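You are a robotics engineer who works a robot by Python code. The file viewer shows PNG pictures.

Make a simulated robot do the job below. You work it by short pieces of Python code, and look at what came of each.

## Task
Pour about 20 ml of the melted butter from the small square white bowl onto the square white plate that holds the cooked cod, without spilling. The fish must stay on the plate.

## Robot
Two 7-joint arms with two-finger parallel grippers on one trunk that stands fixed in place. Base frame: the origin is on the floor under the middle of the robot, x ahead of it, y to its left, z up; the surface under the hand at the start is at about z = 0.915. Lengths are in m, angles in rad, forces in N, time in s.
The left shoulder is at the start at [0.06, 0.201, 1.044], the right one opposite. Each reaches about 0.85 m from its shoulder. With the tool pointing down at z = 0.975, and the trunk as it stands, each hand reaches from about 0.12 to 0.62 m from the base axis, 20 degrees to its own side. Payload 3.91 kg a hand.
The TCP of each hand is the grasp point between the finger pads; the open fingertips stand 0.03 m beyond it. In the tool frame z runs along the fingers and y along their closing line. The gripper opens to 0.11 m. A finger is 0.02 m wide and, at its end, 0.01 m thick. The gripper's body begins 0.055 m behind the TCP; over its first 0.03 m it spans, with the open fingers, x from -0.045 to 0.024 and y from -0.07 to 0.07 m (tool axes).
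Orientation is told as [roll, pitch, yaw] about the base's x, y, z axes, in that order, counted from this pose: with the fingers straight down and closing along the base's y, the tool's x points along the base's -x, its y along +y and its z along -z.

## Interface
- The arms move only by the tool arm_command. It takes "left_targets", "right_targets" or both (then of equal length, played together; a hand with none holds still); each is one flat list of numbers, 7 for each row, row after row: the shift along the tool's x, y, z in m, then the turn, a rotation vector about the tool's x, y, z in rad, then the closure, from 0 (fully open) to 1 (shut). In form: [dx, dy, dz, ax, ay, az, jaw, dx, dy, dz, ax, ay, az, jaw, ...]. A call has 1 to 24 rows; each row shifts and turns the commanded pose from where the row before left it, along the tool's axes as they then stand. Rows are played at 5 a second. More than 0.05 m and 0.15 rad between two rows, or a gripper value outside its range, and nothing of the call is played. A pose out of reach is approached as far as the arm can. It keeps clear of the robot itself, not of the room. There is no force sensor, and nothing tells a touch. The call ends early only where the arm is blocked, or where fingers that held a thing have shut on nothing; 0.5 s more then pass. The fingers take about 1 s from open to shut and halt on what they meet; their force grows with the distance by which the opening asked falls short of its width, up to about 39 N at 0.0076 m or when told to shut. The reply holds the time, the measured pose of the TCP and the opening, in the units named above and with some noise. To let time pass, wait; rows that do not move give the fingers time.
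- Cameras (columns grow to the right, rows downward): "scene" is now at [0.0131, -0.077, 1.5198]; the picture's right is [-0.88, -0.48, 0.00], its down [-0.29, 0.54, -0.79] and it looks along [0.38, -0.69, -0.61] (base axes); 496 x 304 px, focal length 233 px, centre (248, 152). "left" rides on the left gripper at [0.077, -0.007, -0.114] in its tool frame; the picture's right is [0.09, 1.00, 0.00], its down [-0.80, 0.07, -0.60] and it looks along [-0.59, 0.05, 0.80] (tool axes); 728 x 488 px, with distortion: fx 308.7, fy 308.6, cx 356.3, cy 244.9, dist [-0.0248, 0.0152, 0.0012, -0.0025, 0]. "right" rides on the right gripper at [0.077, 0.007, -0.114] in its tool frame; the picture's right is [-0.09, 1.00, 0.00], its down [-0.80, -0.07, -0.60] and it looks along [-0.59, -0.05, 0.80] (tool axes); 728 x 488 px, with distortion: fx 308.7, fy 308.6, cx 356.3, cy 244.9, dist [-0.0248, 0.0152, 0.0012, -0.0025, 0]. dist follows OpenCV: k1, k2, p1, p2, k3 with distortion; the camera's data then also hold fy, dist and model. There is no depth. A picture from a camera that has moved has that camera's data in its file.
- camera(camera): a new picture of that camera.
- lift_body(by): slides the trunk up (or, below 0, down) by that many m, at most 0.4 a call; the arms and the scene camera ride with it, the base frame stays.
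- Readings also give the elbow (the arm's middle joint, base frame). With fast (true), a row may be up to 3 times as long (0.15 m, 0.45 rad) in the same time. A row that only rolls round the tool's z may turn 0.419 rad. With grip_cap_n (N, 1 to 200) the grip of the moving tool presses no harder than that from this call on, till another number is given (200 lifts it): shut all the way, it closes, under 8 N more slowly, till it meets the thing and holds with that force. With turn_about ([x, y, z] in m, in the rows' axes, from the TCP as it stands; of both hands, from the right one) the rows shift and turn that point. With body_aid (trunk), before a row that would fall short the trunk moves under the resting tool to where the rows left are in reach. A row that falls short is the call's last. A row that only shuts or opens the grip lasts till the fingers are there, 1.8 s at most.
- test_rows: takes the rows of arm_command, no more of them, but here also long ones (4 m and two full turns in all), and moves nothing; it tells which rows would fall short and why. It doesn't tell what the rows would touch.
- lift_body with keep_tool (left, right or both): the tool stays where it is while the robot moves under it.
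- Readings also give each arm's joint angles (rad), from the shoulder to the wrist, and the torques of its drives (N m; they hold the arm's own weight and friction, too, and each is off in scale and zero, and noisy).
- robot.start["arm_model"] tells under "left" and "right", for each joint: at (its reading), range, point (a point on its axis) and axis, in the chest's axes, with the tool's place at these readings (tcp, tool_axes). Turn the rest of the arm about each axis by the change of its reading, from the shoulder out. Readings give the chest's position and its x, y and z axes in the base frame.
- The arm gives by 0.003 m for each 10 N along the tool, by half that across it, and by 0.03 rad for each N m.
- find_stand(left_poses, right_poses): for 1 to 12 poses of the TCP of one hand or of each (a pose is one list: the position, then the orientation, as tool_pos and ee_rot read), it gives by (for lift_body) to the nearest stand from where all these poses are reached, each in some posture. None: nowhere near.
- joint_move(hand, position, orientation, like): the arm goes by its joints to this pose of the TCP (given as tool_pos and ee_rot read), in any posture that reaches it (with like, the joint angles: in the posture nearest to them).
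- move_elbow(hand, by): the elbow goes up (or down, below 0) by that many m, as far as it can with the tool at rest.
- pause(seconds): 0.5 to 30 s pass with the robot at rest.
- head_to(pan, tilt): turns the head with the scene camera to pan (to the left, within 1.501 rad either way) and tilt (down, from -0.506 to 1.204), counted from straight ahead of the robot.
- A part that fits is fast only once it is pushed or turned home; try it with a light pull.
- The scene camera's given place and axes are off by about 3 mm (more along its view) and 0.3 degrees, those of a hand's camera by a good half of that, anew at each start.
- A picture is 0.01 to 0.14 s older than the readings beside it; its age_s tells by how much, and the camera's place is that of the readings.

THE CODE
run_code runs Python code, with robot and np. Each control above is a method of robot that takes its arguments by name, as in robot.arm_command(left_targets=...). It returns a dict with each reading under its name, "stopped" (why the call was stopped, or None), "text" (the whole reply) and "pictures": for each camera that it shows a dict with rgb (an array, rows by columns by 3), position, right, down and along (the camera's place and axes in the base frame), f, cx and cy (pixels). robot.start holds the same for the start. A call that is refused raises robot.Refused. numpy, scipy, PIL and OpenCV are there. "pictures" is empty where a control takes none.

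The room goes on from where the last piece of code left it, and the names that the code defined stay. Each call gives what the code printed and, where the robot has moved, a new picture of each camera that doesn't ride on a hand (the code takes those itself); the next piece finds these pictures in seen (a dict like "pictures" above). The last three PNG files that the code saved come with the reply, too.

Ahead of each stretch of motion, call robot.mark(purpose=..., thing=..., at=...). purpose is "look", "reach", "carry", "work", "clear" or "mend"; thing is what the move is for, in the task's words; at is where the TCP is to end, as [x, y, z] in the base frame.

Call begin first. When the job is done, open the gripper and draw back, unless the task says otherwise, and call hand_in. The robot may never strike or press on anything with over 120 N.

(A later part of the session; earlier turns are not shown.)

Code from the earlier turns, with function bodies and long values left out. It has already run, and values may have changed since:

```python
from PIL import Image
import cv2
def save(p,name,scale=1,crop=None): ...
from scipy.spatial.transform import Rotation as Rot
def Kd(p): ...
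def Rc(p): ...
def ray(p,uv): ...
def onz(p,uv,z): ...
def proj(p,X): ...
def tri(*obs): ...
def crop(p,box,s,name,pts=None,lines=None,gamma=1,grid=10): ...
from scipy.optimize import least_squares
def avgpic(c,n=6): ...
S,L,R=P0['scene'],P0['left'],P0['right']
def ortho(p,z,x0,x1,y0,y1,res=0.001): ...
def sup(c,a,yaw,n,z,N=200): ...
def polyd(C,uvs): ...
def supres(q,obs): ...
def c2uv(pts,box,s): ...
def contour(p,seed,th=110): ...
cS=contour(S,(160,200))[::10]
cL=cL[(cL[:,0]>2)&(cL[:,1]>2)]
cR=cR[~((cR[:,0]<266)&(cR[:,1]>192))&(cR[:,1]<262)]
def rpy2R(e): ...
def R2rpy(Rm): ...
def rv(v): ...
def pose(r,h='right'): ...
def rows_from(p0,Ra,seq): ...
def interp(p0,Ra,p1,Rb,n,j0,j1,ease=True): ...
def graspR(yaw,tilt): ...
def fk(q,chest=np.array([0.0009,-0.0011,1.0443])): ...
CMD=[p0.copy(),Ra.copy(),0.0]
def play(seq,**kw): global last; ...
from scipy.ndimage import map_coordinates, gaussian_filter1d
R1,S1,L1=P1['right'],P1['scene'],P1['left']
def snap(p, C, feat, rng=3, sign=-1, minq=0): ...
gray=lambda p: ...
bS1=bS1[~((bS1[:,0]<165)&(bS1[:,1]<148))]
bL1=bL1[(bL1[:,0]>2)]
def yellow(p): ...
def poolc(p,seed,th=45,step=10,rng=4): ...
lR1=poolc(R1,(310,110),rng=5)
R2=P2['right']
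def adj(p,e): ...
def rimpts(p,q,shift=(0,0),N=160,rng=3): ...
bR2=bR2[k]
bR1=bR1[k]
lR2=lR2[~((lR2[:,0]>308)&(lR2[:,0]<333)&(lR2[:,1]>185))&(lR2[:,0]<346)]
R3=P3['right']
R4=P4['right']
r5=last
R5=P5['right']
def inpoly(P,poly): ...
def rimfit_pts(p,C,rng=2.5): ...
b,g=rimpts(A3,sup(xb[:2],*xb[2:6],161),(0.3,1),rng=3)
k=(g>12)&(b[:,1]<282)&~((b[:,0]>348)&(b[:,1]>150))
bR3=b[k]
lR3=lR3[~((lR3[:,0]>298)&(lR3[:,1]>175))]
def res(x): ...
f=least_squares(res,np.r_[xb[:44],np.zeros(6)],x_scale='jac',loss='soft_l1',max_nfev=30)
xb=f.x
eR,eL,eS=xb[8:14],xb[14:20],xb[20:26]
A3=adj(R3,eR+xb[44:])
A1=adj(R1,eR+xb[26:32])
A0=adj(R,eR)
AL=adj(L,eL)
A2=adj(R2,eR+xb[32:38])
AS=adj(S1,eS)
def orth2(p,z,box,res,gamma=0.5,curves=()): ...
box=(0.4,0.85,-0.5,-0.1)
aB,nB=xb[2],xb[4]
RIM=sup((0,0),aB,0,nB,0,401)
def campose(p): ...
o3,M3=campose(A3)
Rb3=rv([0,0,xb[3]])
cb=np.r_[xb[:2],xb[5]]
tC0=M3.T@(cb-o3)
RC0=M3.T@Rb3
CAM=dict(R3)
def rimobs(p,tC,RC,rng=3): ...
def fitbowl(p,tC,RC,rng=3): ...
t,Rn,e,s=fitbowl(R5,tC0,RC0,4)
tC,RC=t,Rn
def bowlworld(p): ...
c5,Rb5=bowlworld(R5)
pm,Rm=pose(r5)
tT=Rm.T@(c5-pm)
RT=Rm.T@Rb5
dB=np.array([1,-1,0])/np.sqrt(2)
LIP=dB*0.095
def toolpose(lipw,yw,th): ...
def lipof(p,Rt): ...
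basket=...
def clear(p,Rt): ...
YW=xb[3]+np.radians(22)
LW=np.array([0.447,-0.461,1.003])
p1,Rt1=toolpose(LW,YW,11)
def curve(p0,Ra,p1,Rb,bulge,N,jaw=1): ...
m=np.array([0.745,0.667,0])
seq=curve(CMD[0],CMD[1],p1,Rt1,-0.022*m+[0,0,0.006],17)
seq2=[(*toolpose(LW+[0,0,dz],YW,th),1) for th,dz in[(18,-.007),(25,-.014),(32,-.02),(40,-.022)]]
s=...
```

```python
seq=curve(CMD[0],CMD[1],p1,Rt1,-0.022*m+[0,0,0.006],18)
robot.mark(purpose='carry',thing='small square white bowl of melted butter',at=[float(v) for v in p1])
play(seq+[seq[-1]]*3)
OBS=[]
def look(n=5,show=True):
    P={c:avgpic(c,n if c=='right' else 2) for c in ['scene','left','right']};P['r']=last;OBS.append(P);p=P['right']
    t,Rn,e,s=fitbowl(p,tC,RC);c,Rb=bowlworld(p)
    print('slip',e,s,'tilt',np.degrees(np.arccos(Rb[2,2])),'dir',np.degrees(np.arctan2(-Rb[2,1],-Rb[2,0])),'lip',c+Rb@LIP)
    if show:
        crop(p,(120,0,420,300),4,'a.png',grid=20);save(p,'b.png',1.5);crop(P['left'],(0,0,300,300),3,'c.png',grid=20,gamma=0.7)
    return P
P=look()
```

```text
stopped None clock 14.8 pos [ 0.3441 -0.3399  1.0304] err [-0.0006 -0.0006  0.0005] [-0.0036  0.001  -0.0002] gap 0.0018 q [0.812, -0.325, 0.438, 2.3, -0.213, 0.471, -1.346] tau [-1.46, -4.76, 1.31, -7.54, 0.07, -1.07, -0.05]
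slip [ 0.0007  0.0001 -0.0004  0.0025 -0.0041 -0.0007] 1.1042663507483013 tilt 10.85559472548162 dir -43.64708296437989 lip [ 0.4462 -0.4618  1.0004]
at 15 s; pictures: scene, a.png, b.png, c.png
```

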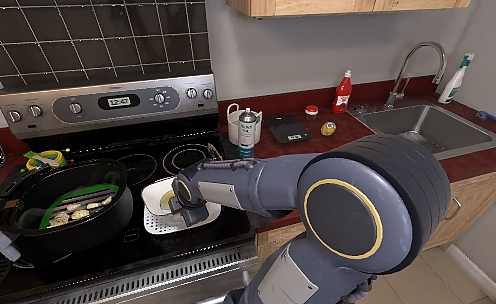

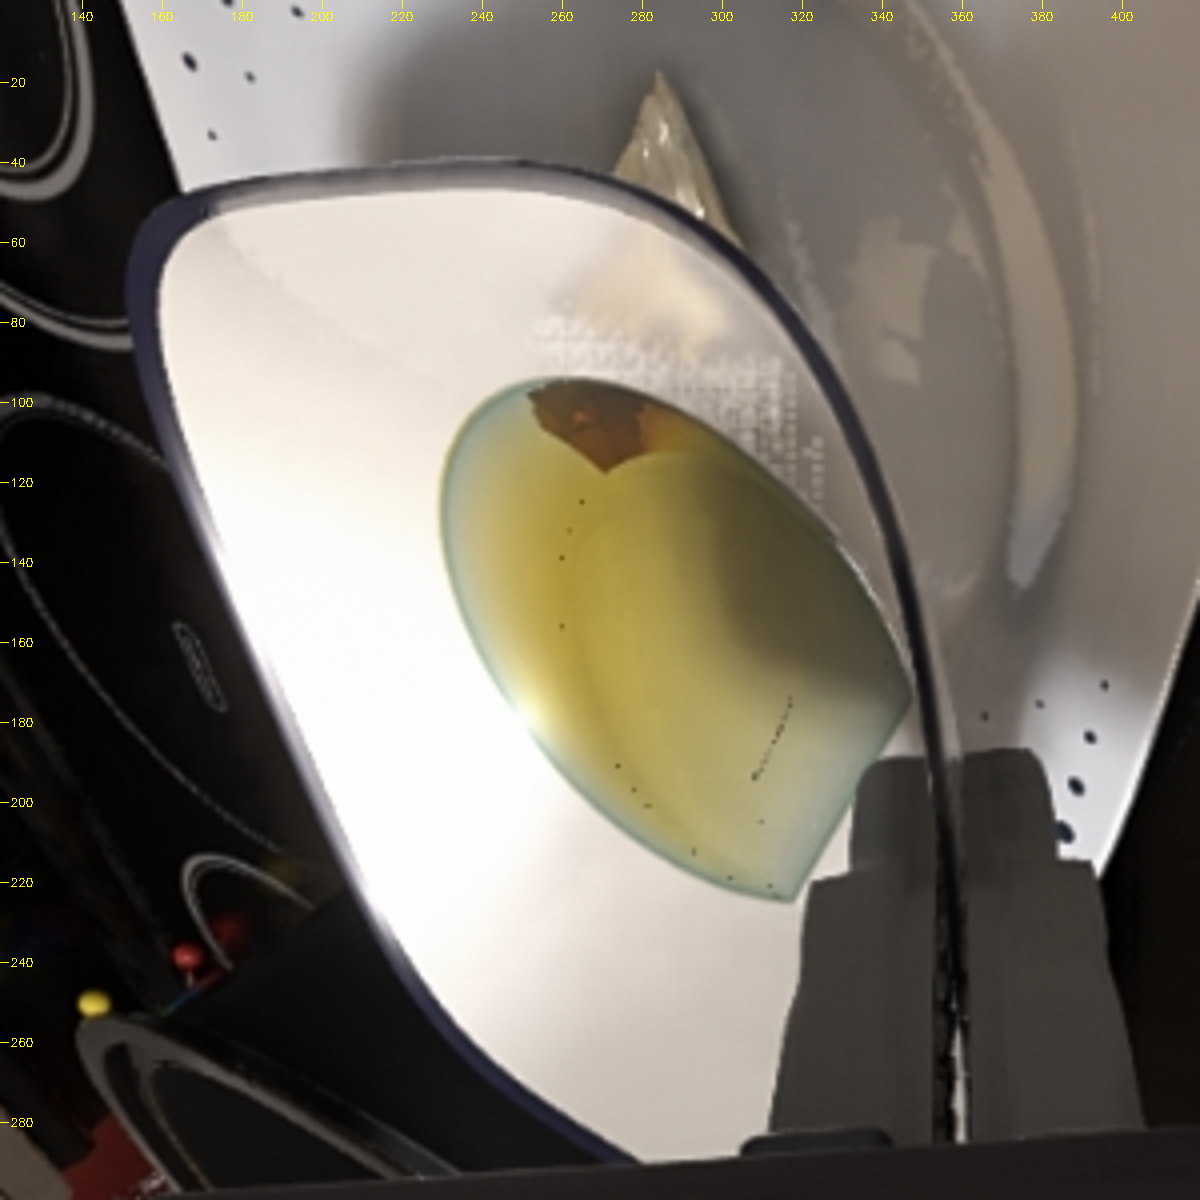

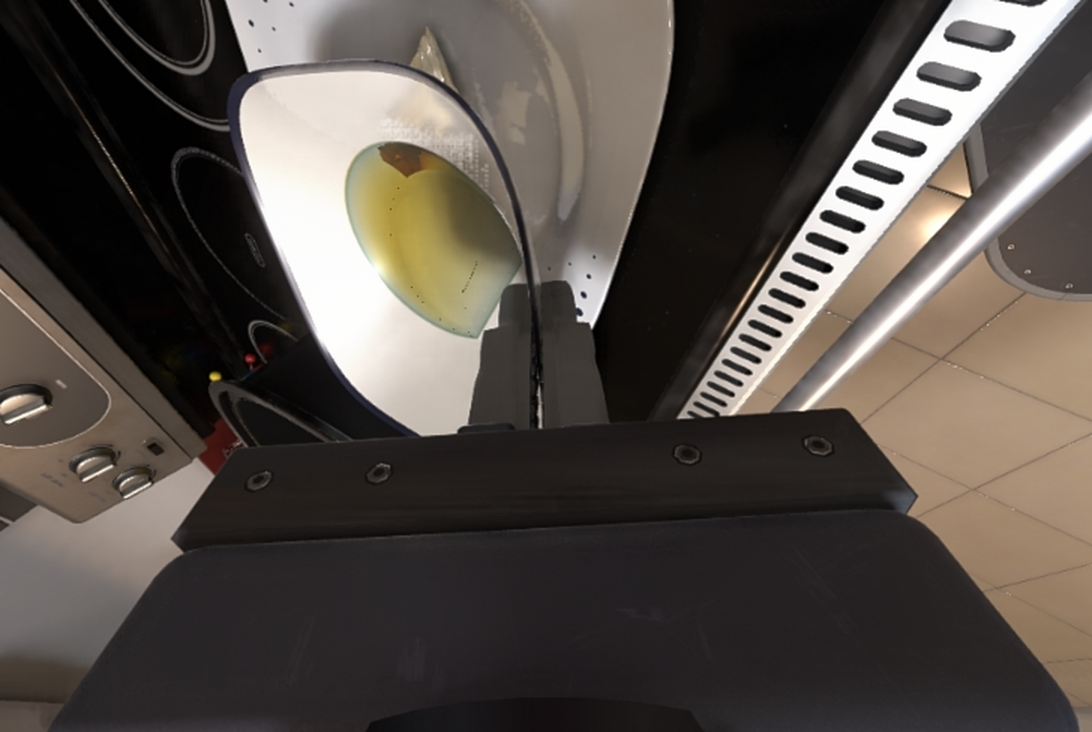

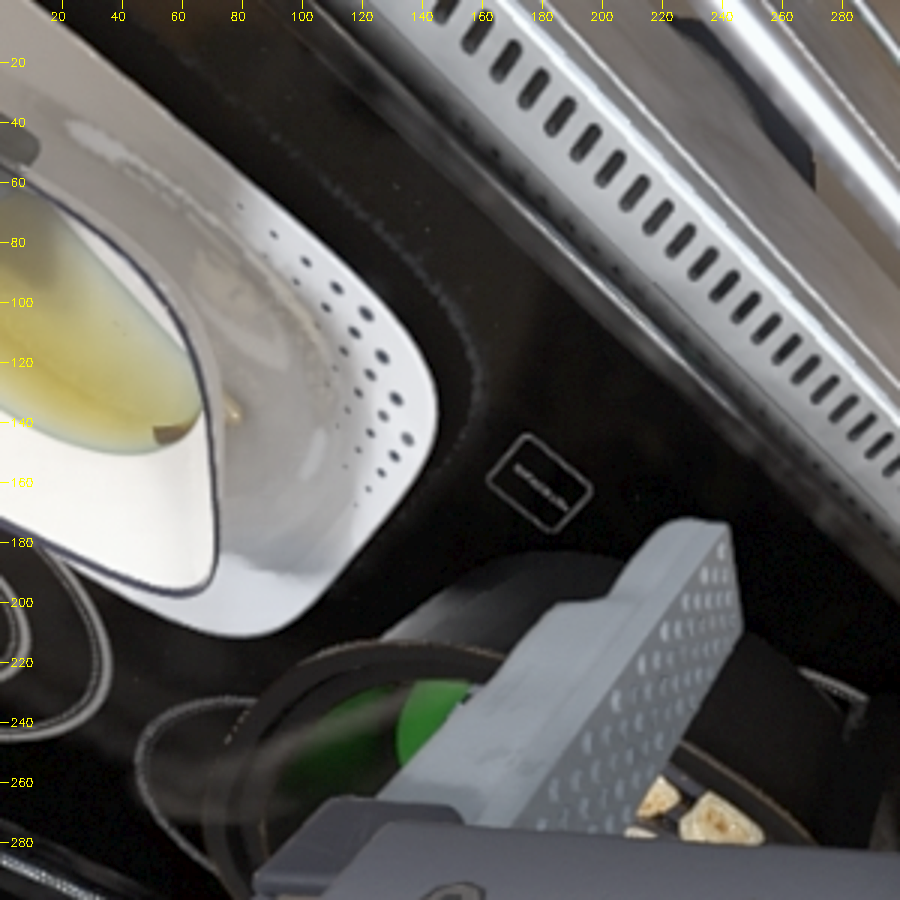

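```python
def poolc2(p,seed,th=22,step=8,rng=5):
    a=p['rgb'].astype(float)+5; ft=((2*a[...,1]-a[...,2]-a[...,0])/a[...,1]*255); ft=np.maximum(ft*2,yellow(p)-18)
    g=cv2.resize(cv2.GaussianBlur(ft.astype(np.float32),(0,0),0.7),None,fx=4,fy=4,interpolation=cv2.INTER_CUBIC)
    mk=(g>th).astype(np.uint8); mk=cv2.morphologyEx(mk,cv2.MORPH_OPEN,np.ones((7,7),np.uint8))
    rimm=np.zeros_like(mk);cv2.fillPoly(rimm,[((proj(CAM,RIM@RC.T+tC)+0.5)*4).astype(np.int32)],1);mk&=rimm
    n_,lab=cv2.connectedComponents(mk)
    mk=(lab==lab[int(seed[1]*4),int(seed[0]*4)]).astype(np.uint8)
    c=max(cv2.findContours(mk,cv2.RETR_EXTERNAL,cv2.CHAIN_APPROX_NONE)[0],key=len)[:,0]
    c=((c+0.5)/4-0.5)[::step]
    c=np.c_[gaussian_filter1d(c[:,0],1.5,mode='wrap'),gaussian_filter1d(c[:,1],1.5,mode='wrap')]
    b,g=snap(p,c,p['rgb'][...,0].astype(float)*.5+p['rgb'][...,2]*.5,rng,+1)
    FING=[(330,186),(400,180),(420,300),(305,300),(318,217),(329,214)]
    k=~inpoly(b,FING)&(np.abs(polyd(proj(CAM,RIM@RC.T+tC),b))>2)&(g>5)
    return b[k]
P=OBS[0];P['pts']=poolc2(P['right'],(270,150))
lR5=poolc2(R5,(290,160))
def sq(phi,nn=4.0): return (np.abs(np.cos(phi))**nn+np.abs(np.sin(phi))**nn)**(-1/nn)
def wallr(sh,phi,z):
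    zf,r0,bul,pw,b1=sh[:5]; s=np.clip((z-zf)/(-zf),0,None)
    return (r0+(aB-r0)*s+bul*4*s*(1-s))*(1+b1*s**pw*(sq(phi)-1))
def volume(sh,u,c):
    # liquid: u.X<c
    zs=sh[0]+(np.arange(60)+0.5)/60*(0.002-sh[0]);dz=zs[1]-zs[0];ph=(np.arange(240)+0.5)/240*2*np.pi
    Z,PH=np.meshgrid(zs,ph,indexing='ij');Rw=wallr(sh,PH,Z)
    k=u[0]*np.cos(PH)+u[1]*np.sin(PH);h=c-u[2]*Z
    with np.errstate(all='ignore'): rc=np.clip(h/k,0,Rw)
    A=np.where(k>0,rc**2,Rw**2-rc**2)/2
    return A.sum()*(2*np.pi/240)*dz*1e6
GX,GY=np.meshgrid(np.arange(-.085,.085,.001)+.0005,np.arange(-.085,.085,.001)+.0005)
def hfield(sh,X,Y):
    rr=np.hypot(X,Y);ph=np.arctan2(Y,X);lo=np.full(X.shape,sh[0]);hi=np.full(X.shape,0.02)
    for _ in range(12):
        md=(lo+hi)/2;k=wallr(sh,ph,md)>rr;hi=np.where(k,md,hi);lo=np.where(k,lo,md)
    a,b=wallr(sh,ph,lo),wallr(sh,ph,hi)
    return lo+np.clip((rr-a)/(b-a+1e-15),0,1)*(hi-lo)
INS=np.hypot(GX,GY)<1.03*aB*sq(np.arctan2(GY,GX));GX,GY=GX[INS],GY[INS]
def vol(H,u,c): return np.clip((c-u[0]*GX-u[1]*GY)/u[2]-H,0,None).sum()*1e-6*1e6
def level(H,u,V):
    from scipy.optimize import brentq
    return brentq(lambda c:vol(H,u,c)-V,-0.12,0.02,xtol=1e-12)
def shore(sh,u,c,N=180):
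    d=-u[:2]/(np.linalg.norm(u[:2])+1e-12);o=d*sh[1]*min(1,np.linalg.norm(u[:2])*2.5)*1.05
    t=np.linspace(0,2*np.pi,N);D=np.c_[np.cos(t),np.sin(t)];lo=np.zeros(N);hi=np.full(N,0.09)
    def X(r):
        xy=o+D*r[:,None];return np.c_[xy,(c-xy@u[:2])/u[2]]
    for _ in range(34):
        md=(lo+hi)/2;x=X(md);ins=(x[:,2]>sh[0])&(np.hypot(x[:,0],x[:,1])<wallr(sh,np.arctan2(x[:,1],x[:,0]),x[:,2]))
        lo=np.where(ins,md,lo);hi=np.where(ins,hi,md)
    return X(lo)
def upB(p): return bowlworld(p)[1][2]
def mk(p,pts): return dict(u=upB(p),pts=pts,t=tC,R=RC,p=p)
D=[dict(u=np.array([0,0,1.]),pts=lR3,t=tC0,R=RC0,p=R3),mk(OBS[0]['right'],OBS[0]['pts'])]
o1,M1=campose(A1);D.insert(0,dict(u=np.array([0,0,1.]),pts=lR1,t=M1.T@(cb-o1),R=M1.T@Rb3,p=R1))
def fitshape(D,x0,su=0.004):
    def uu(x,i): 
        u=D[i]['u']+np.r_[x[6+2*i:8+2*i],0];return u/np.linalg.norm(u)
    def rs(x):
        sh=x[:5];H=hfield(sh,GX,GY);out=[]
        for i,d in enumerate(D):
            u=uu(x,i);c=level(H,u,x[5]);d['fit']=proj(CAM,shore(sh,u,c)@d['R'].T+d['t']);d['res']=polyd(d['fit'],d['pts']);out.append(d['res'])
        return np.concatenate(out+[x[6:]/su,[(sh[2])/0.003,(sh[3]-2)/1,(sh[4]-1)/0.5]])
    x=np.r_[x0[:6],np.zeros(2*len(D))]
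    f=least_squares(rs,x,x_scale=[.001,.001,.001,.3,.1,1]+[.004]*(2*len(D)),diff_step=None,jac=lambda x:np.array([(rs(x+e)-rs(x-e))/(2*e.sum()) for e in np.diag([2e-5,2e-5,2e-5,5e-3,2e-3,.02]+[1e-4]*(2*len(D)))]).T,loss='soft_l1',max_nfev=20)
    rs(f.x);print(f.x,[round(float(np.std(d['res'])),2) for d in D]);print('sd',np.sqrt(np.diag(np.linalg.inv(f.jac.T@f.jac)))[:6]);return f.x
xs=fitshape(D,np.array([-0.041,0.04,0,2,1,33]))
crop(D[-1]['p'],(200,70,370,240),7,'a.png',pts=D[-1]['pts'],lines=[D[-1]['fit']])
```

```text
[-0.0412  0.0403  0.0019  2.616   0.7879 37.8    -0.0007  0.0006  0.0012 -0.0008 -0.015  -0.011 ] [0.18, 0.55, 0.96]
sd [0.0002 0.0002 0.0004 0.7035 0.4808 0.6369]
at 15 s; pictures: a.png
```

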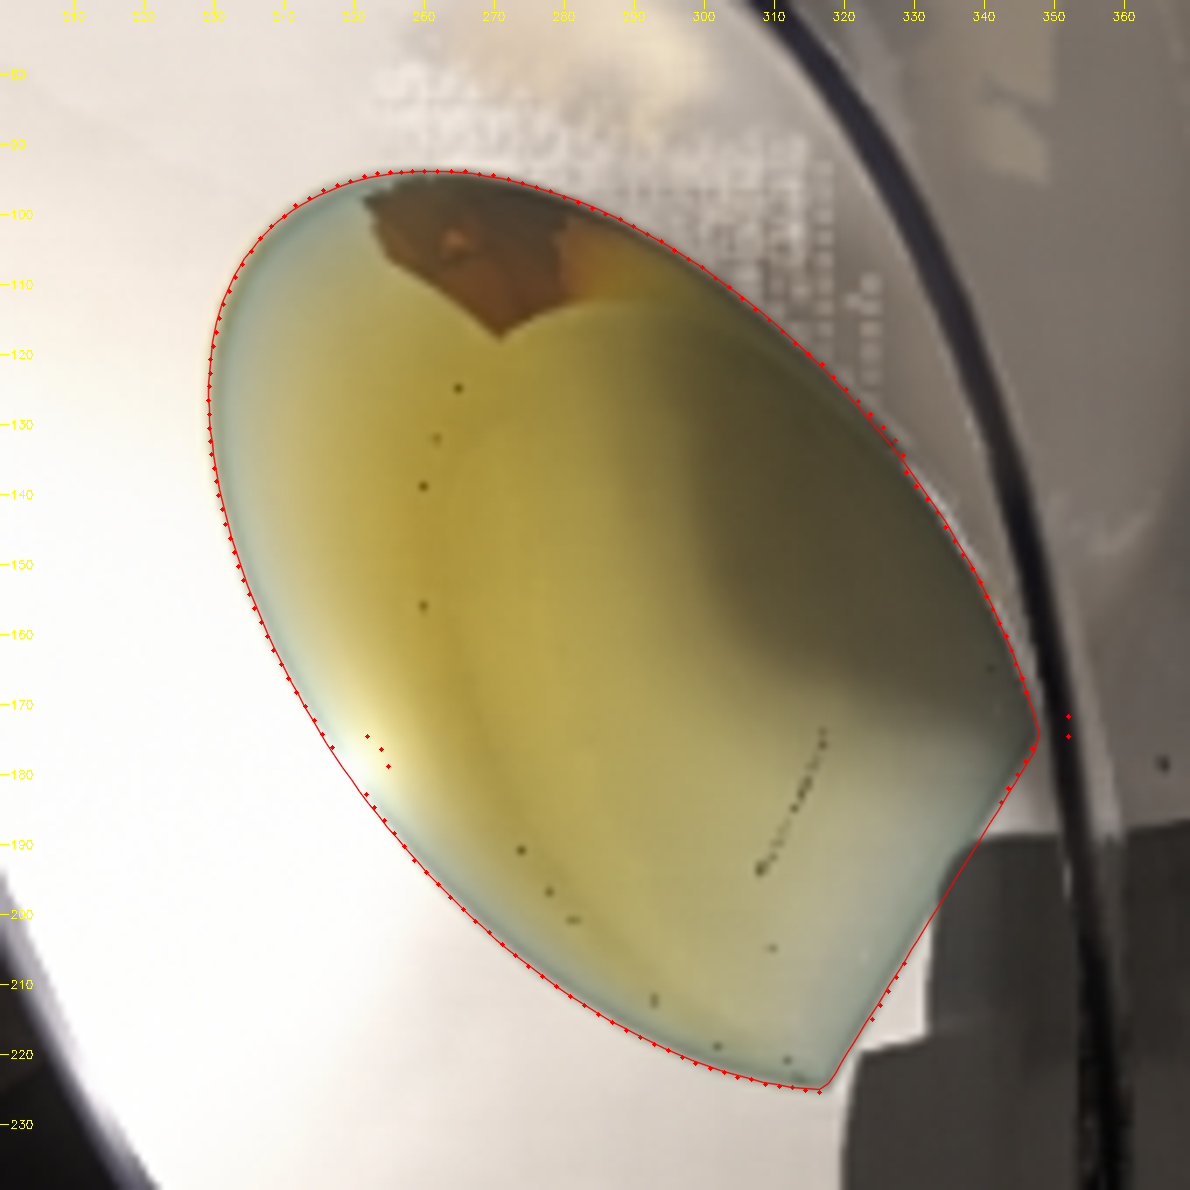

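```python
def uof(th): return np.r_[-dB[:2]*np.sin(np.radians(th)),np.cos(np.radians(th))]
for b1 in (0,1):
    sh=xs[:5].copy();sh[4]=b1;H=hfield(sh,GX,GY);lp=dB*wallr(sh,-np.pi/4,0.)
    print(b1,[(th,round(vol(H,uof(th),uof(th)@lp),1)) for th in range(20,46,2)])
```

```text
0 [(20, np.float64(124.2)), (22, np.float64(102.3)), (24, np.float64(83.7)), (26, np.float64(68.2)), (28, np.float64(55.2)), (30, np.float64(44.3)), (32, np.float64(35.1)), (34, np.float64(27.4)), (36, np.float64(20.9)), (38, np.float64(15.4)), (40, np.float64(10.9)), (42, np.float64(7.2)), (44, np.float64(4.3))]
1 [(20, np.float64(78.5)), (22, np.float64(58.2)), (24, np.float64(42.1)), (26, np.float64(29.4)), (28, np.float64(19.5)), (30, np.float64(11.9)), (32, np.float64(6.3)), (34, np.float64(2.6)), (36, np.float64(0.6)), (38, np.float64(0.0)), (40, np.float64(0.0)), (42, np.float64(0.0)), (44, np.float64(0.0))]
at 15 s; pictures: none, as the robot has not moved
```

```python
TH=11.
def lipz(th): return LW+[0,0,np.interp(th,[0,11,18,25,32,40],[0.011,0,-.008,-.016,-.021,-.023])]
def tilt_to(th,N,hold=3,ease=True):
    global TH
    seq=[]
    for i in range(1,N+1):
        s=0.5-0.5*np.cos(np.pi*i/N) if ease else i/N
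        t=TH+(th-TH)*s;seq.append((*toolpose(lipz(t),YW,t),1))
    robot.mark(purpose='work',thing='pour the melted butter onto the plate with the cod',at=[float(v) for v in seq[-1][0]])
    play(seq+[seq[-1]]*hold);TH=th
tilt_to(21,7,2)
P=look()
P['pts']=poolc2(P['right'],(260,140));D.append(mk(P['right'],P['pts']))
xs=fitshape(D,xs)
crop(D[-1]['p'],(140,30,370,240),5,'c.png',pts=D[-1]['pts'],lines=[D[-1]['fit']])
```

```text
stopped None clock 16.7 pos [ 0.3459 -0.3457  1.0438] err [-0.001   0.0002  0.    ] [-0.0002 -0.0003  0.0019] gap 0.0018 q [0.698, -0.274, 0.267, 2.171, -0.028, 0.67, -1.51] tau [-1.29, -5.98, 1.76, -7.37, 0.25, -0.92, -0.03]
slip [ 0.0007  0.0001 -0.0005  0.0027 -0.0043 -0.0014] 1.0533214457087603 tilt 20.95855784298857 dir -44.737412080663084 lip [ 0.4474 -0.4611  0.9888]
[-0.0397  0.0421  0.0009  4.1382 -2.345  32.7235  0.0031  0.0015  0.0083 -0.0011  0.0026 -0.0103  0.0377  0.0199] [0.21, 0.62, 1.85, 1.53]
sd [0.0002 0.0002 0.0003 2.2272 2.8106 0.7845]
at 17 s; pictures: scene, a.png, b.png, c.png
```

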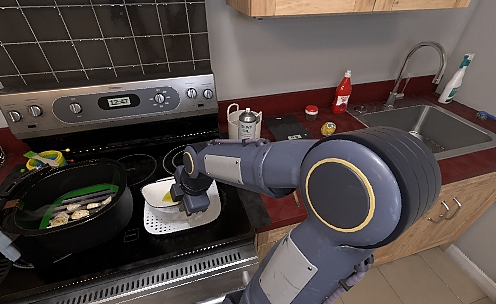

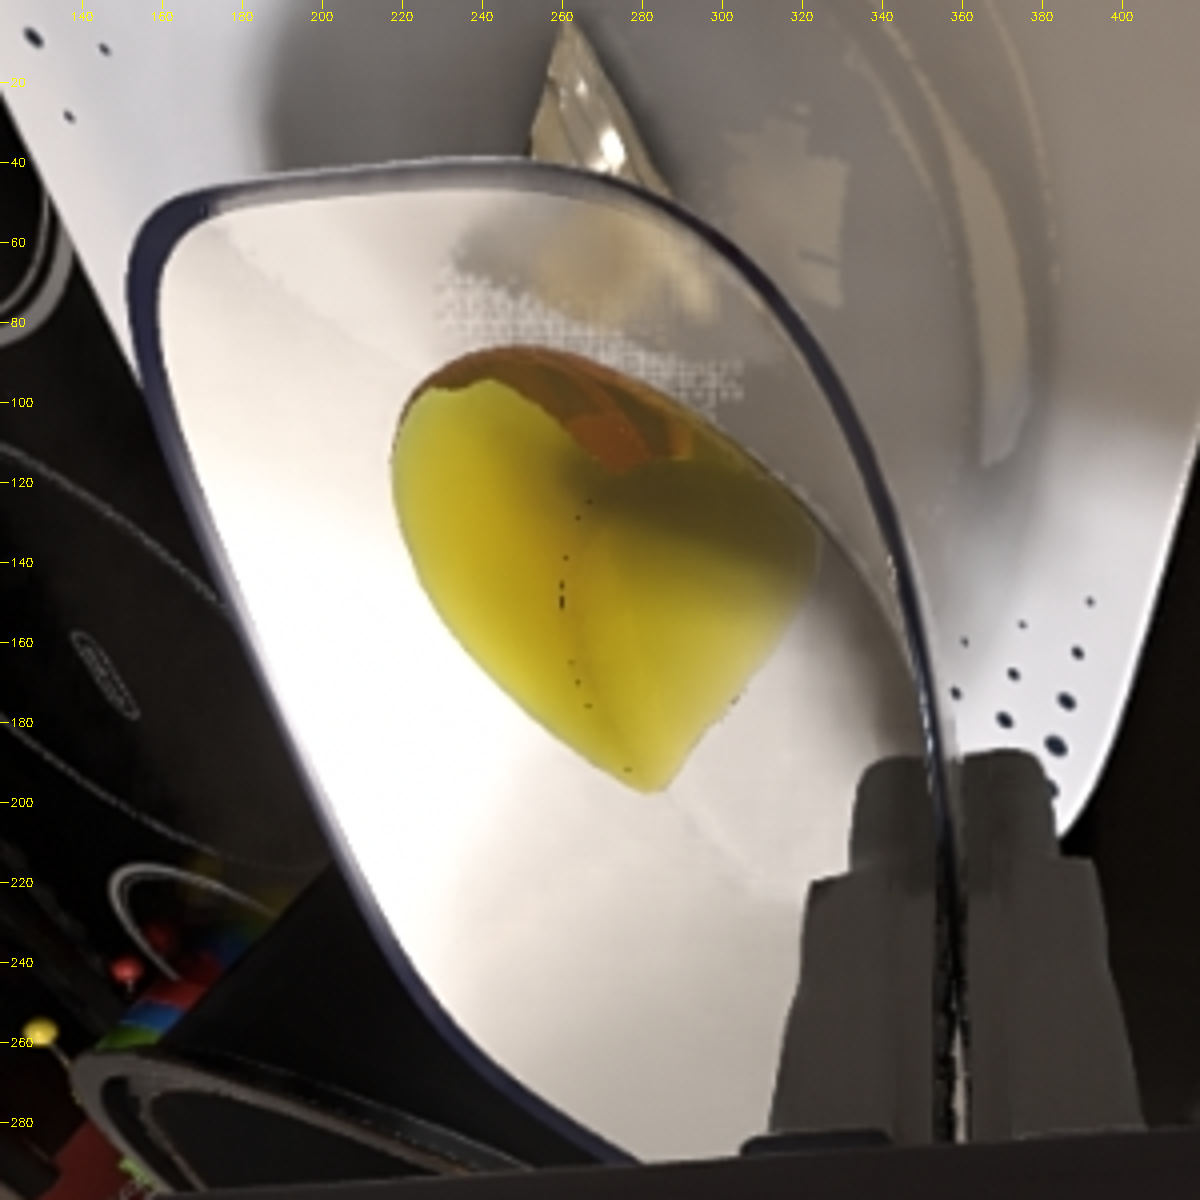

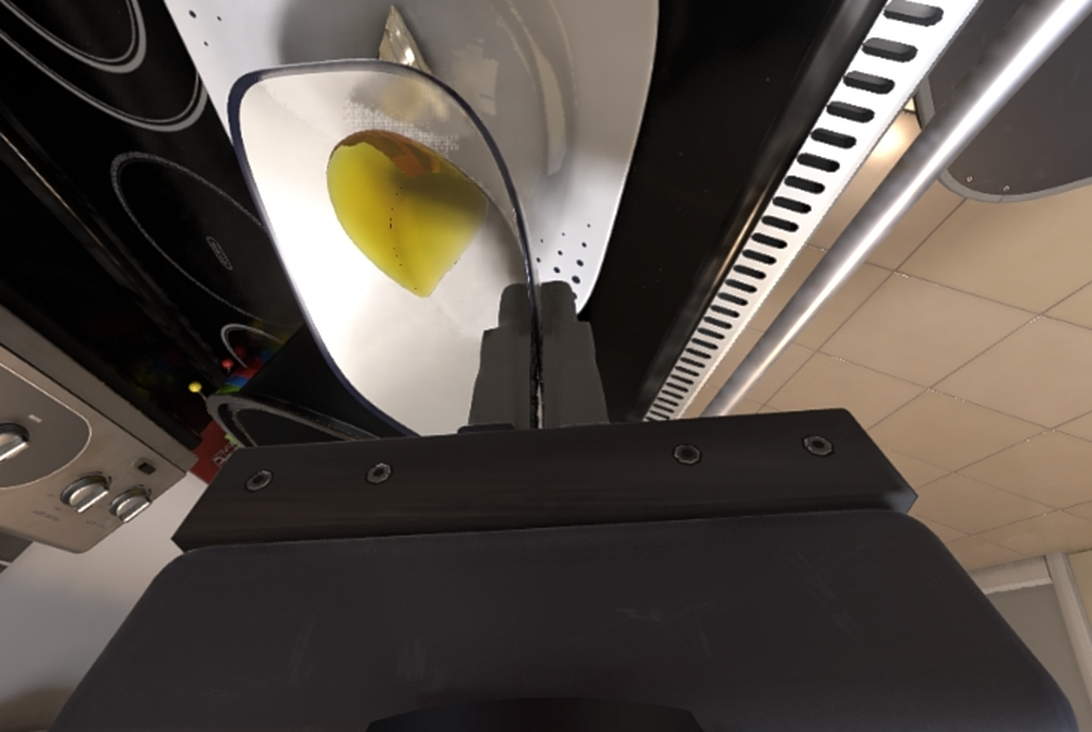

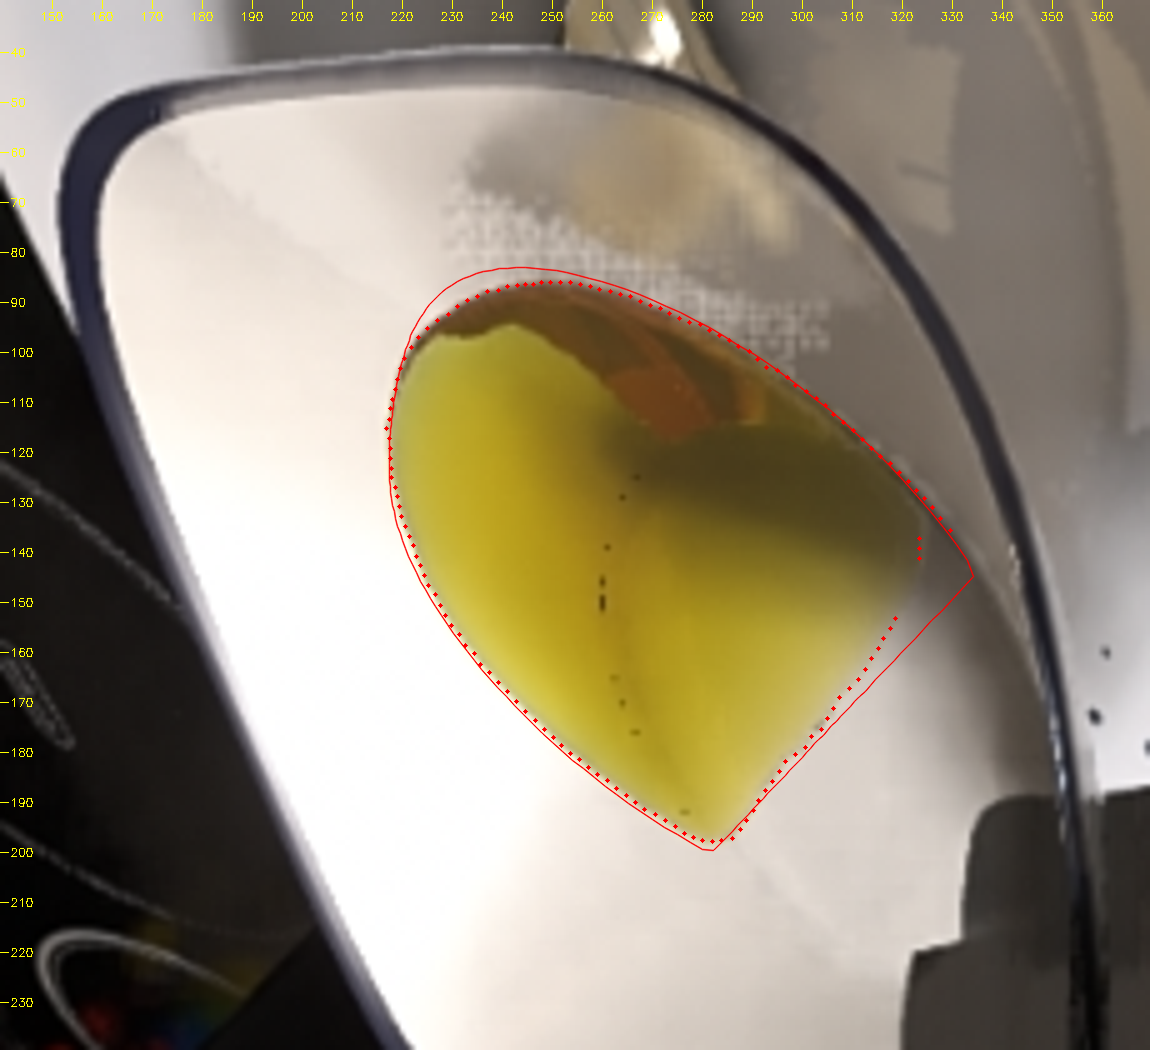

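```python
r=robot.pause(seconds=1.0);print(r['clock'])
P=look(show=False)
P['pts']=poolc2(P['right'],(260,140))
xs0=fitshape(D[:3],np.array([-0.041,0.04,0,2,1,33]),su=0.002)
def modelline(p,xs,V,b1=None):
    sh=xs[:5].copy()
    if b1 is not None: sh[4]=b1
    H=hfield(sh,GX,GY);u=upB(p);return shore(sh,u,level(H,u,V))
crop(P['right'],(140,30,370,240),5,'a.png',pts=OBS[-2]['pts'],lines=[proj(CAM,modelline(P['right'],xs0,V,0)@RC.T+tC) for V in (xs0[5],30,25)])
c_,Rb_=bowlworld(P['right'])
crop(P['left'],(0,20,150,220),5,'b.png',lines=[proj(adj(P['left'],eL),X@Rb_.T+c_) for X in (modelline(P['right'],xs0,xs0[5],0),RIM)])
crop(P['scene'],(130,160,240,245),9,'c.png',lines=[proj(adj(P['scene'],eS),X@Rb_.T+c_) for X in (modelline(P['right'],xs0,xs0[5],0),RIM)])
```

```text
18.1
slip [ 0.0008  0.0001 -0.0005  0.0031 -0.0047 -0.0015] 1.0546567156679105 tilt 20.958300568020086 dir -44.75792831095939 lip [ 0.4474 -0.4609  0.9888]
[-0.0412  0.0403  0.0018  2.6262  0.7827 37.8116 -0.0002  0.0003  0.001  -0.0005 -0.0145 -0.0101] [0.18, 0.56, 0.95]
sd [0.0002 0.0002 0.0004 0.7129 0.4829 0.6433]
at 18 s; pictures: scene, a.png, b.png, c.png
```

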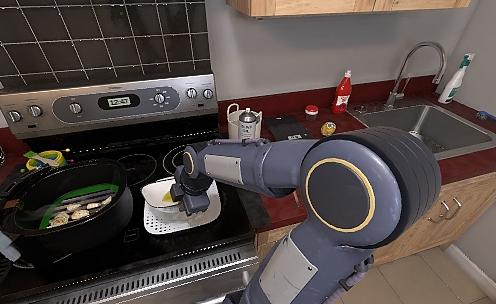

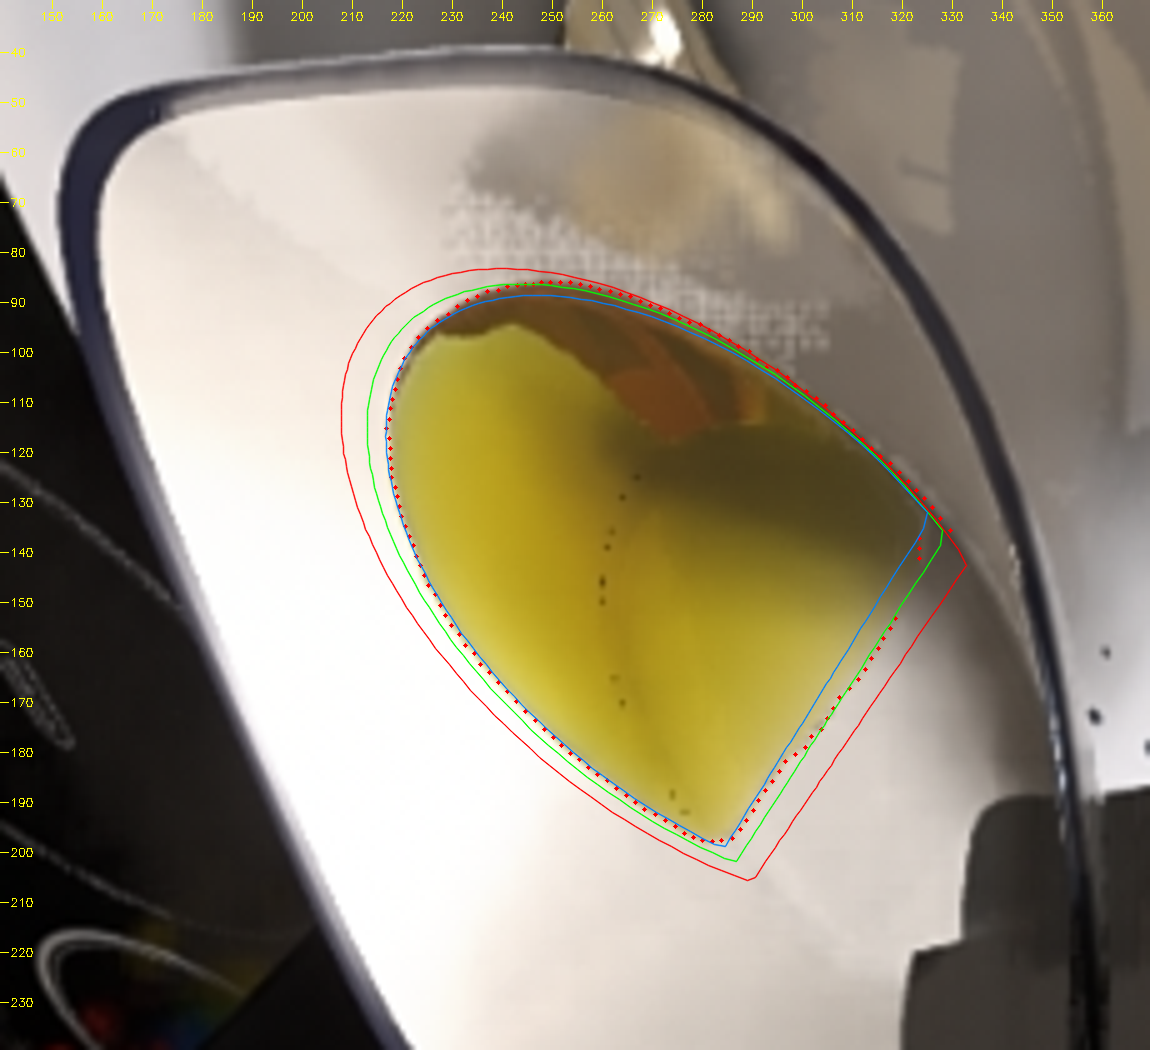

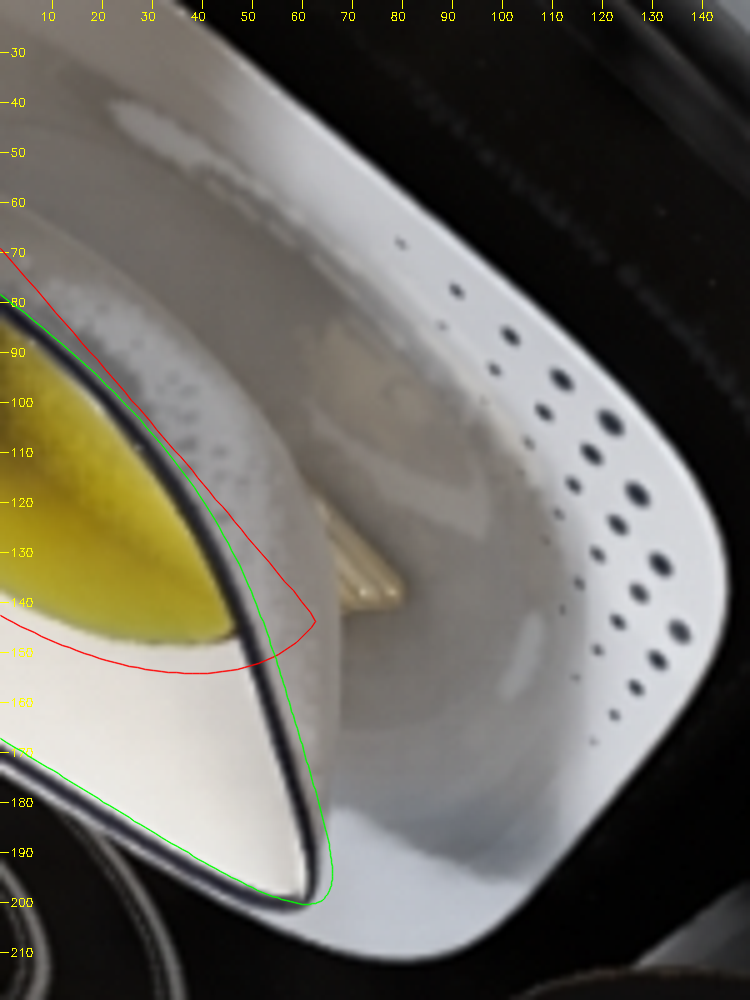

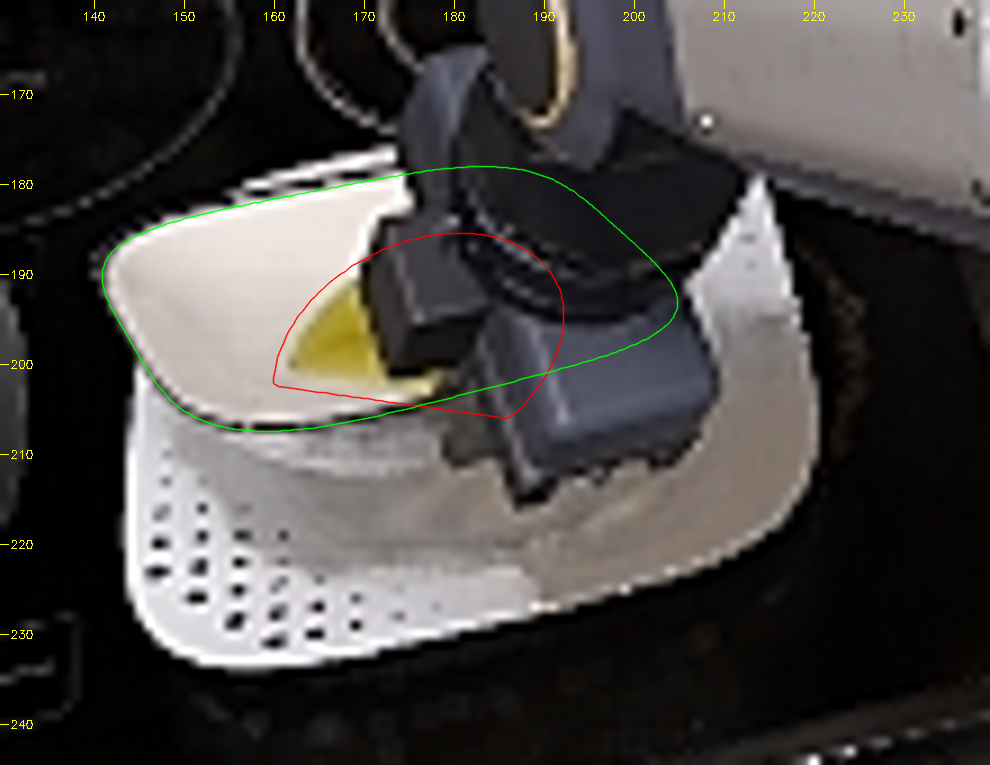

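```python
dots=[(265,125),(262,132),(260,139),(260,156),(274,191),(278,197),(281.5,201),(293,212.5),(302,219),(312,221),(264,129),(261,139),(260,146),(260,151),(262.5,165),(264,170),(267,176),(276.5,192)]
dotsR1=[(286,82),(281,114),(285,126)];dotsR2=[(285,100),(281,109),(282,142),(282,145),(290,161),(297,172)]
o2,M2=campose(A2)
def rs(x):
    C=sup((0,0),x[1],0,2,x[0],300)
    return np.r_[polyd(proj(CAM,C@RC.T+tC),dots),polyd(proj(A1,C+cb),dotsR1),polyd(proj(A2,C+cb),dotsR2)]
f=least_squares(rs,[-.041,.04],x_scale=.001);print(f.x,f.fun.round(1),np.sqrt(np.diag(np.linalg.inv(f.jac.T@f.jac)))*0.4)
def lin(a): 
    a=a/255.;return np.where(a<0.04045,a/12.92,((a+0.055)/1.055)**2.4)
def samp(p,uv): return np.array([map_coordinates(p['rgb'][...,k].astype(float),[uv[:,1],uv[:,0]],order=1) for k in range(3)]).T
camB=-RC.T@tC;print('cam in bowl',camB)
sB=np.array([1,1,0])/np.sqrt(2)
for name,p in [('0',R5),('11',OBS[0]['right']),('21',OBS[2]['right'])]:
    print(name)
    u=upB(p)
    ss=np.arange(-0.04,0.041,0.003);X=ss[:,None]*dB+0.017*sB+[0,0,f.x[0]]
    uv=proj(CAM,X@RC.T+tC);c=samp(p,uv);l=lin(c)
    V=camB-X;cosv=(V@u)/np.linalg.norm(V,axis=1)
    print(np.c_[ss*1000,X@u*1000,uv,c,np.log(l[:,0]/l[:,2]),np.log(l[:,0]/l[:,1]),cosv].round(2))
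```

```text
[-0.038   0.0408] [ 0.6  0.9  1.5  1.9  0.4  0.2 -0.4 -1.5 -2.2 -5.5 -0.1  0.5  1.2  1.4  1.3  1.2  0.3 -1.2  0.1 -0.4 -0.3  0.1 -0.3 -0.6  0.3 -0.6 -0.2] [0.0002 0.0003]
cam in bowl [-0.1573 -0.0801  0.089 ]
0
[[-40.   -38.15 327.72 232.37  58.45  56.63  54.63   0.13   0.06   0.56]
 [-37.   -38.13 325.14 229.11  58.98  57.13  54.98   0.14   0.06   0.56]
 [-34.   -38.11 322.56 225.86  62.88  59.87  53.55   0.31   0.1    0.56]
 [-31.   -38.09 319.99 222.6  103.41  89.99  55.14   1.27   0.29   0.56]
 [-28.   -38.07 317.41 219.35 105.73  89.73  49.2    1.53   0.34   0.55]
 [-25.   -38.05 314.83 216.09 107.17  90.93  49.91   1.53   0.35   0.55]
 [-22.   -38.03 312.25 212.83 107.8   91.75  50.     1.54   0.34   0.55]
 [-19.   -38.01 309.66 209.57 111.53  95.53  52.34   1.53   0.33   0.55]
 [-16.   -37.99 307.08 206.3  118.74 102.4   56.54   1.52   0.32   0.55]
 [-13.   -37.97 304.49 203.04 126.07 109.56  61.49   1.48   0.3    0.55]
 [-10.   -37.95 301.91 199.78 133.   115.98  64.18   1.51   0.3    0.55]
 [ -7.   -37.93 299.32 196.51 140.71 123.06  68.71   1.5    0.29   0.55]
 [ -4.   -37.9  296.73 193.25 150.   132.8   74.53   1.48   0.27   0.54]
 [ -1.   -37.88 294.15 189.98 157.42 140.42  78.71   1.47   0.25   0.54]
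 [  2.   -37.86 291.56 186.72 162.33 146.33  81.97   1.46   0.23   0.54]
 [  5.   -37.84 288.97 183.45 167.52 151.06  85.03   1.45   0.23   0.54]
 [  8.   -37.82 286.38 180.18 170.14 154.07  86.86   1.44   0.22   0.54]
 [ 11.   -37.8  283.78 176.91 176.93 160.    91.07   1.43   0.22   0.54]
 [ 14.   -37.78 281.19 173.64 177.86 160.45  92.     1.42   0.23   0.53]
 [ 17.   -37.76 278.6  170.37 179.12 162.37  93.37   1.41   0.22   0.53]
 [ 20.   -37.74 276.01 167.1  178.   161.01  93.01   1.4    0.22   0.53]
 [ 23.   -37.72 273.41 163.83 178.83 162.41  95.41   1.36   0.21   0.53]
 [ 26.   -37.7  270.82 160.56 173.82 157.82  92.36   1.36   0.21   0.52]
 [ 29.   -37.68 268.22 157.29 171.86 156.09  92.09   1.35   0.21   0.52]
 [ 32.   -37.66 265.63 154.02 169.01 154.    91.37   1.32   0.21   0.52]
 [ 35.   -37.64 263.03 150.75 173.94 159.21  97.91   1.24   0.2    0.52]
 [ 38.   -37.61 260.43 147.48 172.21 163.34 112.67   0.92   0.12   0.51]]
11
[[-40.   -29.88 327.72 232.37  62.    57.26  53.26   0.29   0.15   0.57]
 [-37.   -30.45 325.14 229.11  61.27  56.22  52.24   0.31   0.17   0.57]
 [-34.   -31.01 322.56 225.86  64.41  60.35  55.91   0.28   0.13   0.57]
 [-31.   -31.58 319.99 222.6  195.61 194.27 184.44   0.13   0.02   0.58]
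 [-28.   -32.14 317.41 219.35 154.13 158.43 141.78   0.18  -0.06   0.58]
 [-25.   -32.7  314.83 216.09 167.59 167.27 148.17   0.27   0.     0.58]
 [-22.   -33.27 312.25 212.83 175.13 171.17 143.82   0.43   0.05   0.58]
 [-19.   -33.83 309.66 209.57 177.29 171.29 136.99   0.57   0.08   0.58]
 [-16.   -34.4  307.08 206.3  176.92 170.56 130.     0.68   0.08   0.58]
 [-13.   -34.96 304.49 203.04 176.04 169.   123.54   0.78   0.09   0.58]
 [-10.   -35.53 301.91 199.78 174.52 166.15 116.84   0.88   0.11   0.59]
 [ -7.   -36.09 299.32 196.51 173.99 164.48 111.31   0.97   0.12   0.59]
 [ -4.   -36.66 296.73 193.25 175.8  164.25 107.6    1.07   0.15   0.59]
 [ -1.   -37.22 294.15 189.98 174.84 162.84 102.98   1.15   0.16   0.59]
 [  2.   -37.79 291.56 186.72 175.13 162.28  97.95   1.26   0.17   0.59]
 [  5.   -38.35 288.97 183.45 177.53 162.98  94.95   1.35   0.19   0.59]
 [  8.   -38.92 286.38 180.18 178.32 162.62  91.07   1.45   0.2    0.59]
 [ 11.   -39.48 283.78 176.91 181.15 164.15  88.95   1.53   0.22   0.59]
 [ 14.   -40.05 281.19 173.64 181.   162.29  84.6    1.64   0.24   0.59]
 [ 17.   -40.61 278.6  170.37 184.4  164.    83.     1.72   0.26   0.59]
 [ 20.   -41.18 276.01 167.1  183.   162.    78.9    1.8    0.27   0.59]
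 [ 23.   -41.74 273.41 163.83 183.   161.83  76.34   1.87   0.27   0.59]
 [ 26.   -42.31 270.82 160.56 181.56 159.03  72.38   1.96   0.29   0.59]
 [ 29.   -42.87 268.22 157.29 179.07 156.07  69.22   2.02   0.3    0.59]
 [ 32.   -43.44 265.63 154.02 174.64 150.65  64.64   2.1    0.33   0.59]
 [ 35.   -44.   263.03 150.75 173.52 148.55  62.54   2.15   0.34   0.59]
 [ 38.   -44.56 260.43 147.48 174.13 148.57  60.57   2.22   0.35   0.59]]
21
[[-40.   -21.21 327.72 232.37  60.37  54.55  49.82   0.37   0.2    0.55]
 [-37.   -22.28 325.14 229.11  62.75  56.62  51.62   0.38   0.2    0.56]
 [-34.   -23.36 322.56 225.86  55.02  49.04  44.47   0.4    0.22   0.56]
 [-31.   -24.43 319.99 222.6  221.16 213.75 206.74   0.15   0.08   0.56]
 [-28.   -25.5  317.41 219.35 216.61 208.61 201.35   0.16   0.08   0.57]
 [-25.   -26.58 314.83 216.09 216.   207.16 200.16   0.17   0.09   0.57]
 [-22.   -27.65 312.25 212.83 214.96 206.62 199.75   0.16   0.09   0.58]
 [-19.   -28.73 309.66 209.57 217.1  208.81 201.     0.17   0.09   0.58]
 [-16.   -29.8  307.08 206.3  217.   208.28 201.28   0.17   0.09   0.58]
 [-13.   -30.87 304.49 203.04 216.53 208.53 200.53   0.17   0.08   0.59]
 [-10.   -31.95 301.91 199.78 218.49 209.52 202.49   0.17   0.09   0.59]
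 [ -7.   -33.02 299.32 196.51 219.36 210.36 202.36   0.18   0.09   0.59]
 [ -4.   -34.09 296.73 193.25 220.95 212.89 204.5    0.17   0.08   0.6 ]
 [ -1.   -35.17 294.15 189.98 220.98 211.98 203.97   0.18   0.09   0.6 ]
 [  2.   -36.24 291.56 186.72 202.99 189.82 137.65   0.86   0.15   0.6 ]
 [  5.   -37.32 288.97 183.45 203.95 186.38  91.61   1.74   0.2    0.6 ]
 [  8.   -38.39 286.38 180.18 197.71 179.53  70.02   2.22   0.22   0.61]
 [ 11.   -39.46 283.78 176.91 194.8  175.07  58.28   2.55   0.24   0.61]
 [ 14.   -40.54 281.19 173.64 189.03 168.1   45.93   2.93   0.26   0.61]
 [ 17.   -41.61 278.6  170.37 186.32 164.57  39.57   3.16   0.28   0.61]
 [ 20.   -42.68 276.01 167.1  180.   157.11  33.11   3.4    0.3    0.62]
 [ 23.   -43.76 273.41 163.83 177.41 152.85  30.41   3.51   0.33   0.62]
 [ 26.   -44.83 270.82 160.56 173.92 148.38  27.56   3.62   0.35   0.62]
 [ 29.   -45.91 268.22 157.29 168.   141.45  26.16   3.63   0.38   0.62]
 [ 32.   -46.98 265.63 154.02 162.89 132.91  25.26   3.61   0.45   0.62]
 [ 35.   -48.05 263.03 150.75 160.31 129.31  24.28   3.64   0.47   0.62]
 [ 38.   -49.13 260.43 147.48 153.71 123.27  25.22   3.49   0.48   0.63]]
at 18 s; pictures: none, as the robot has not moved
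```

```python
def showmodel(P,Vs=(37.8,26,17),b1=0,name='c.png'):
    crop(P['right'],(130,10,370,240),5,name,lines=[proj(CAM,modelline(P['right'],xs0,V,b1)@RC.T+tC) for V in Vs])
tilt_to(25,5,4)
P=look(show=False);save(P['right'],'b.png',1.5);showmodel(P)
```

```text
stopped None clock 20.0 pos [ 0.3485 -0.3498  1.0491] err [ 0.0003 -0.0002  0.0002] [-0.0017 -0.0015  0.0037] gap 0.0018 q [0.681, -0.25, 0.216, 2.119, 0.033, 0.747, -1.562] tau [-1.61, -6.65, 1.95, -7.6, 0.39, -0.71, -0.06]
slip [ 0.0003 -0.0001 -0.0001  0.0018 -0.0009  0.    ] 0.7341196436960871 tilt 24.873170798982358 dir -44.684431812887254 lip [ 0.4461 -0.4614  0.9857]
at 20 s; pictures: scene, b.png, c.png
```

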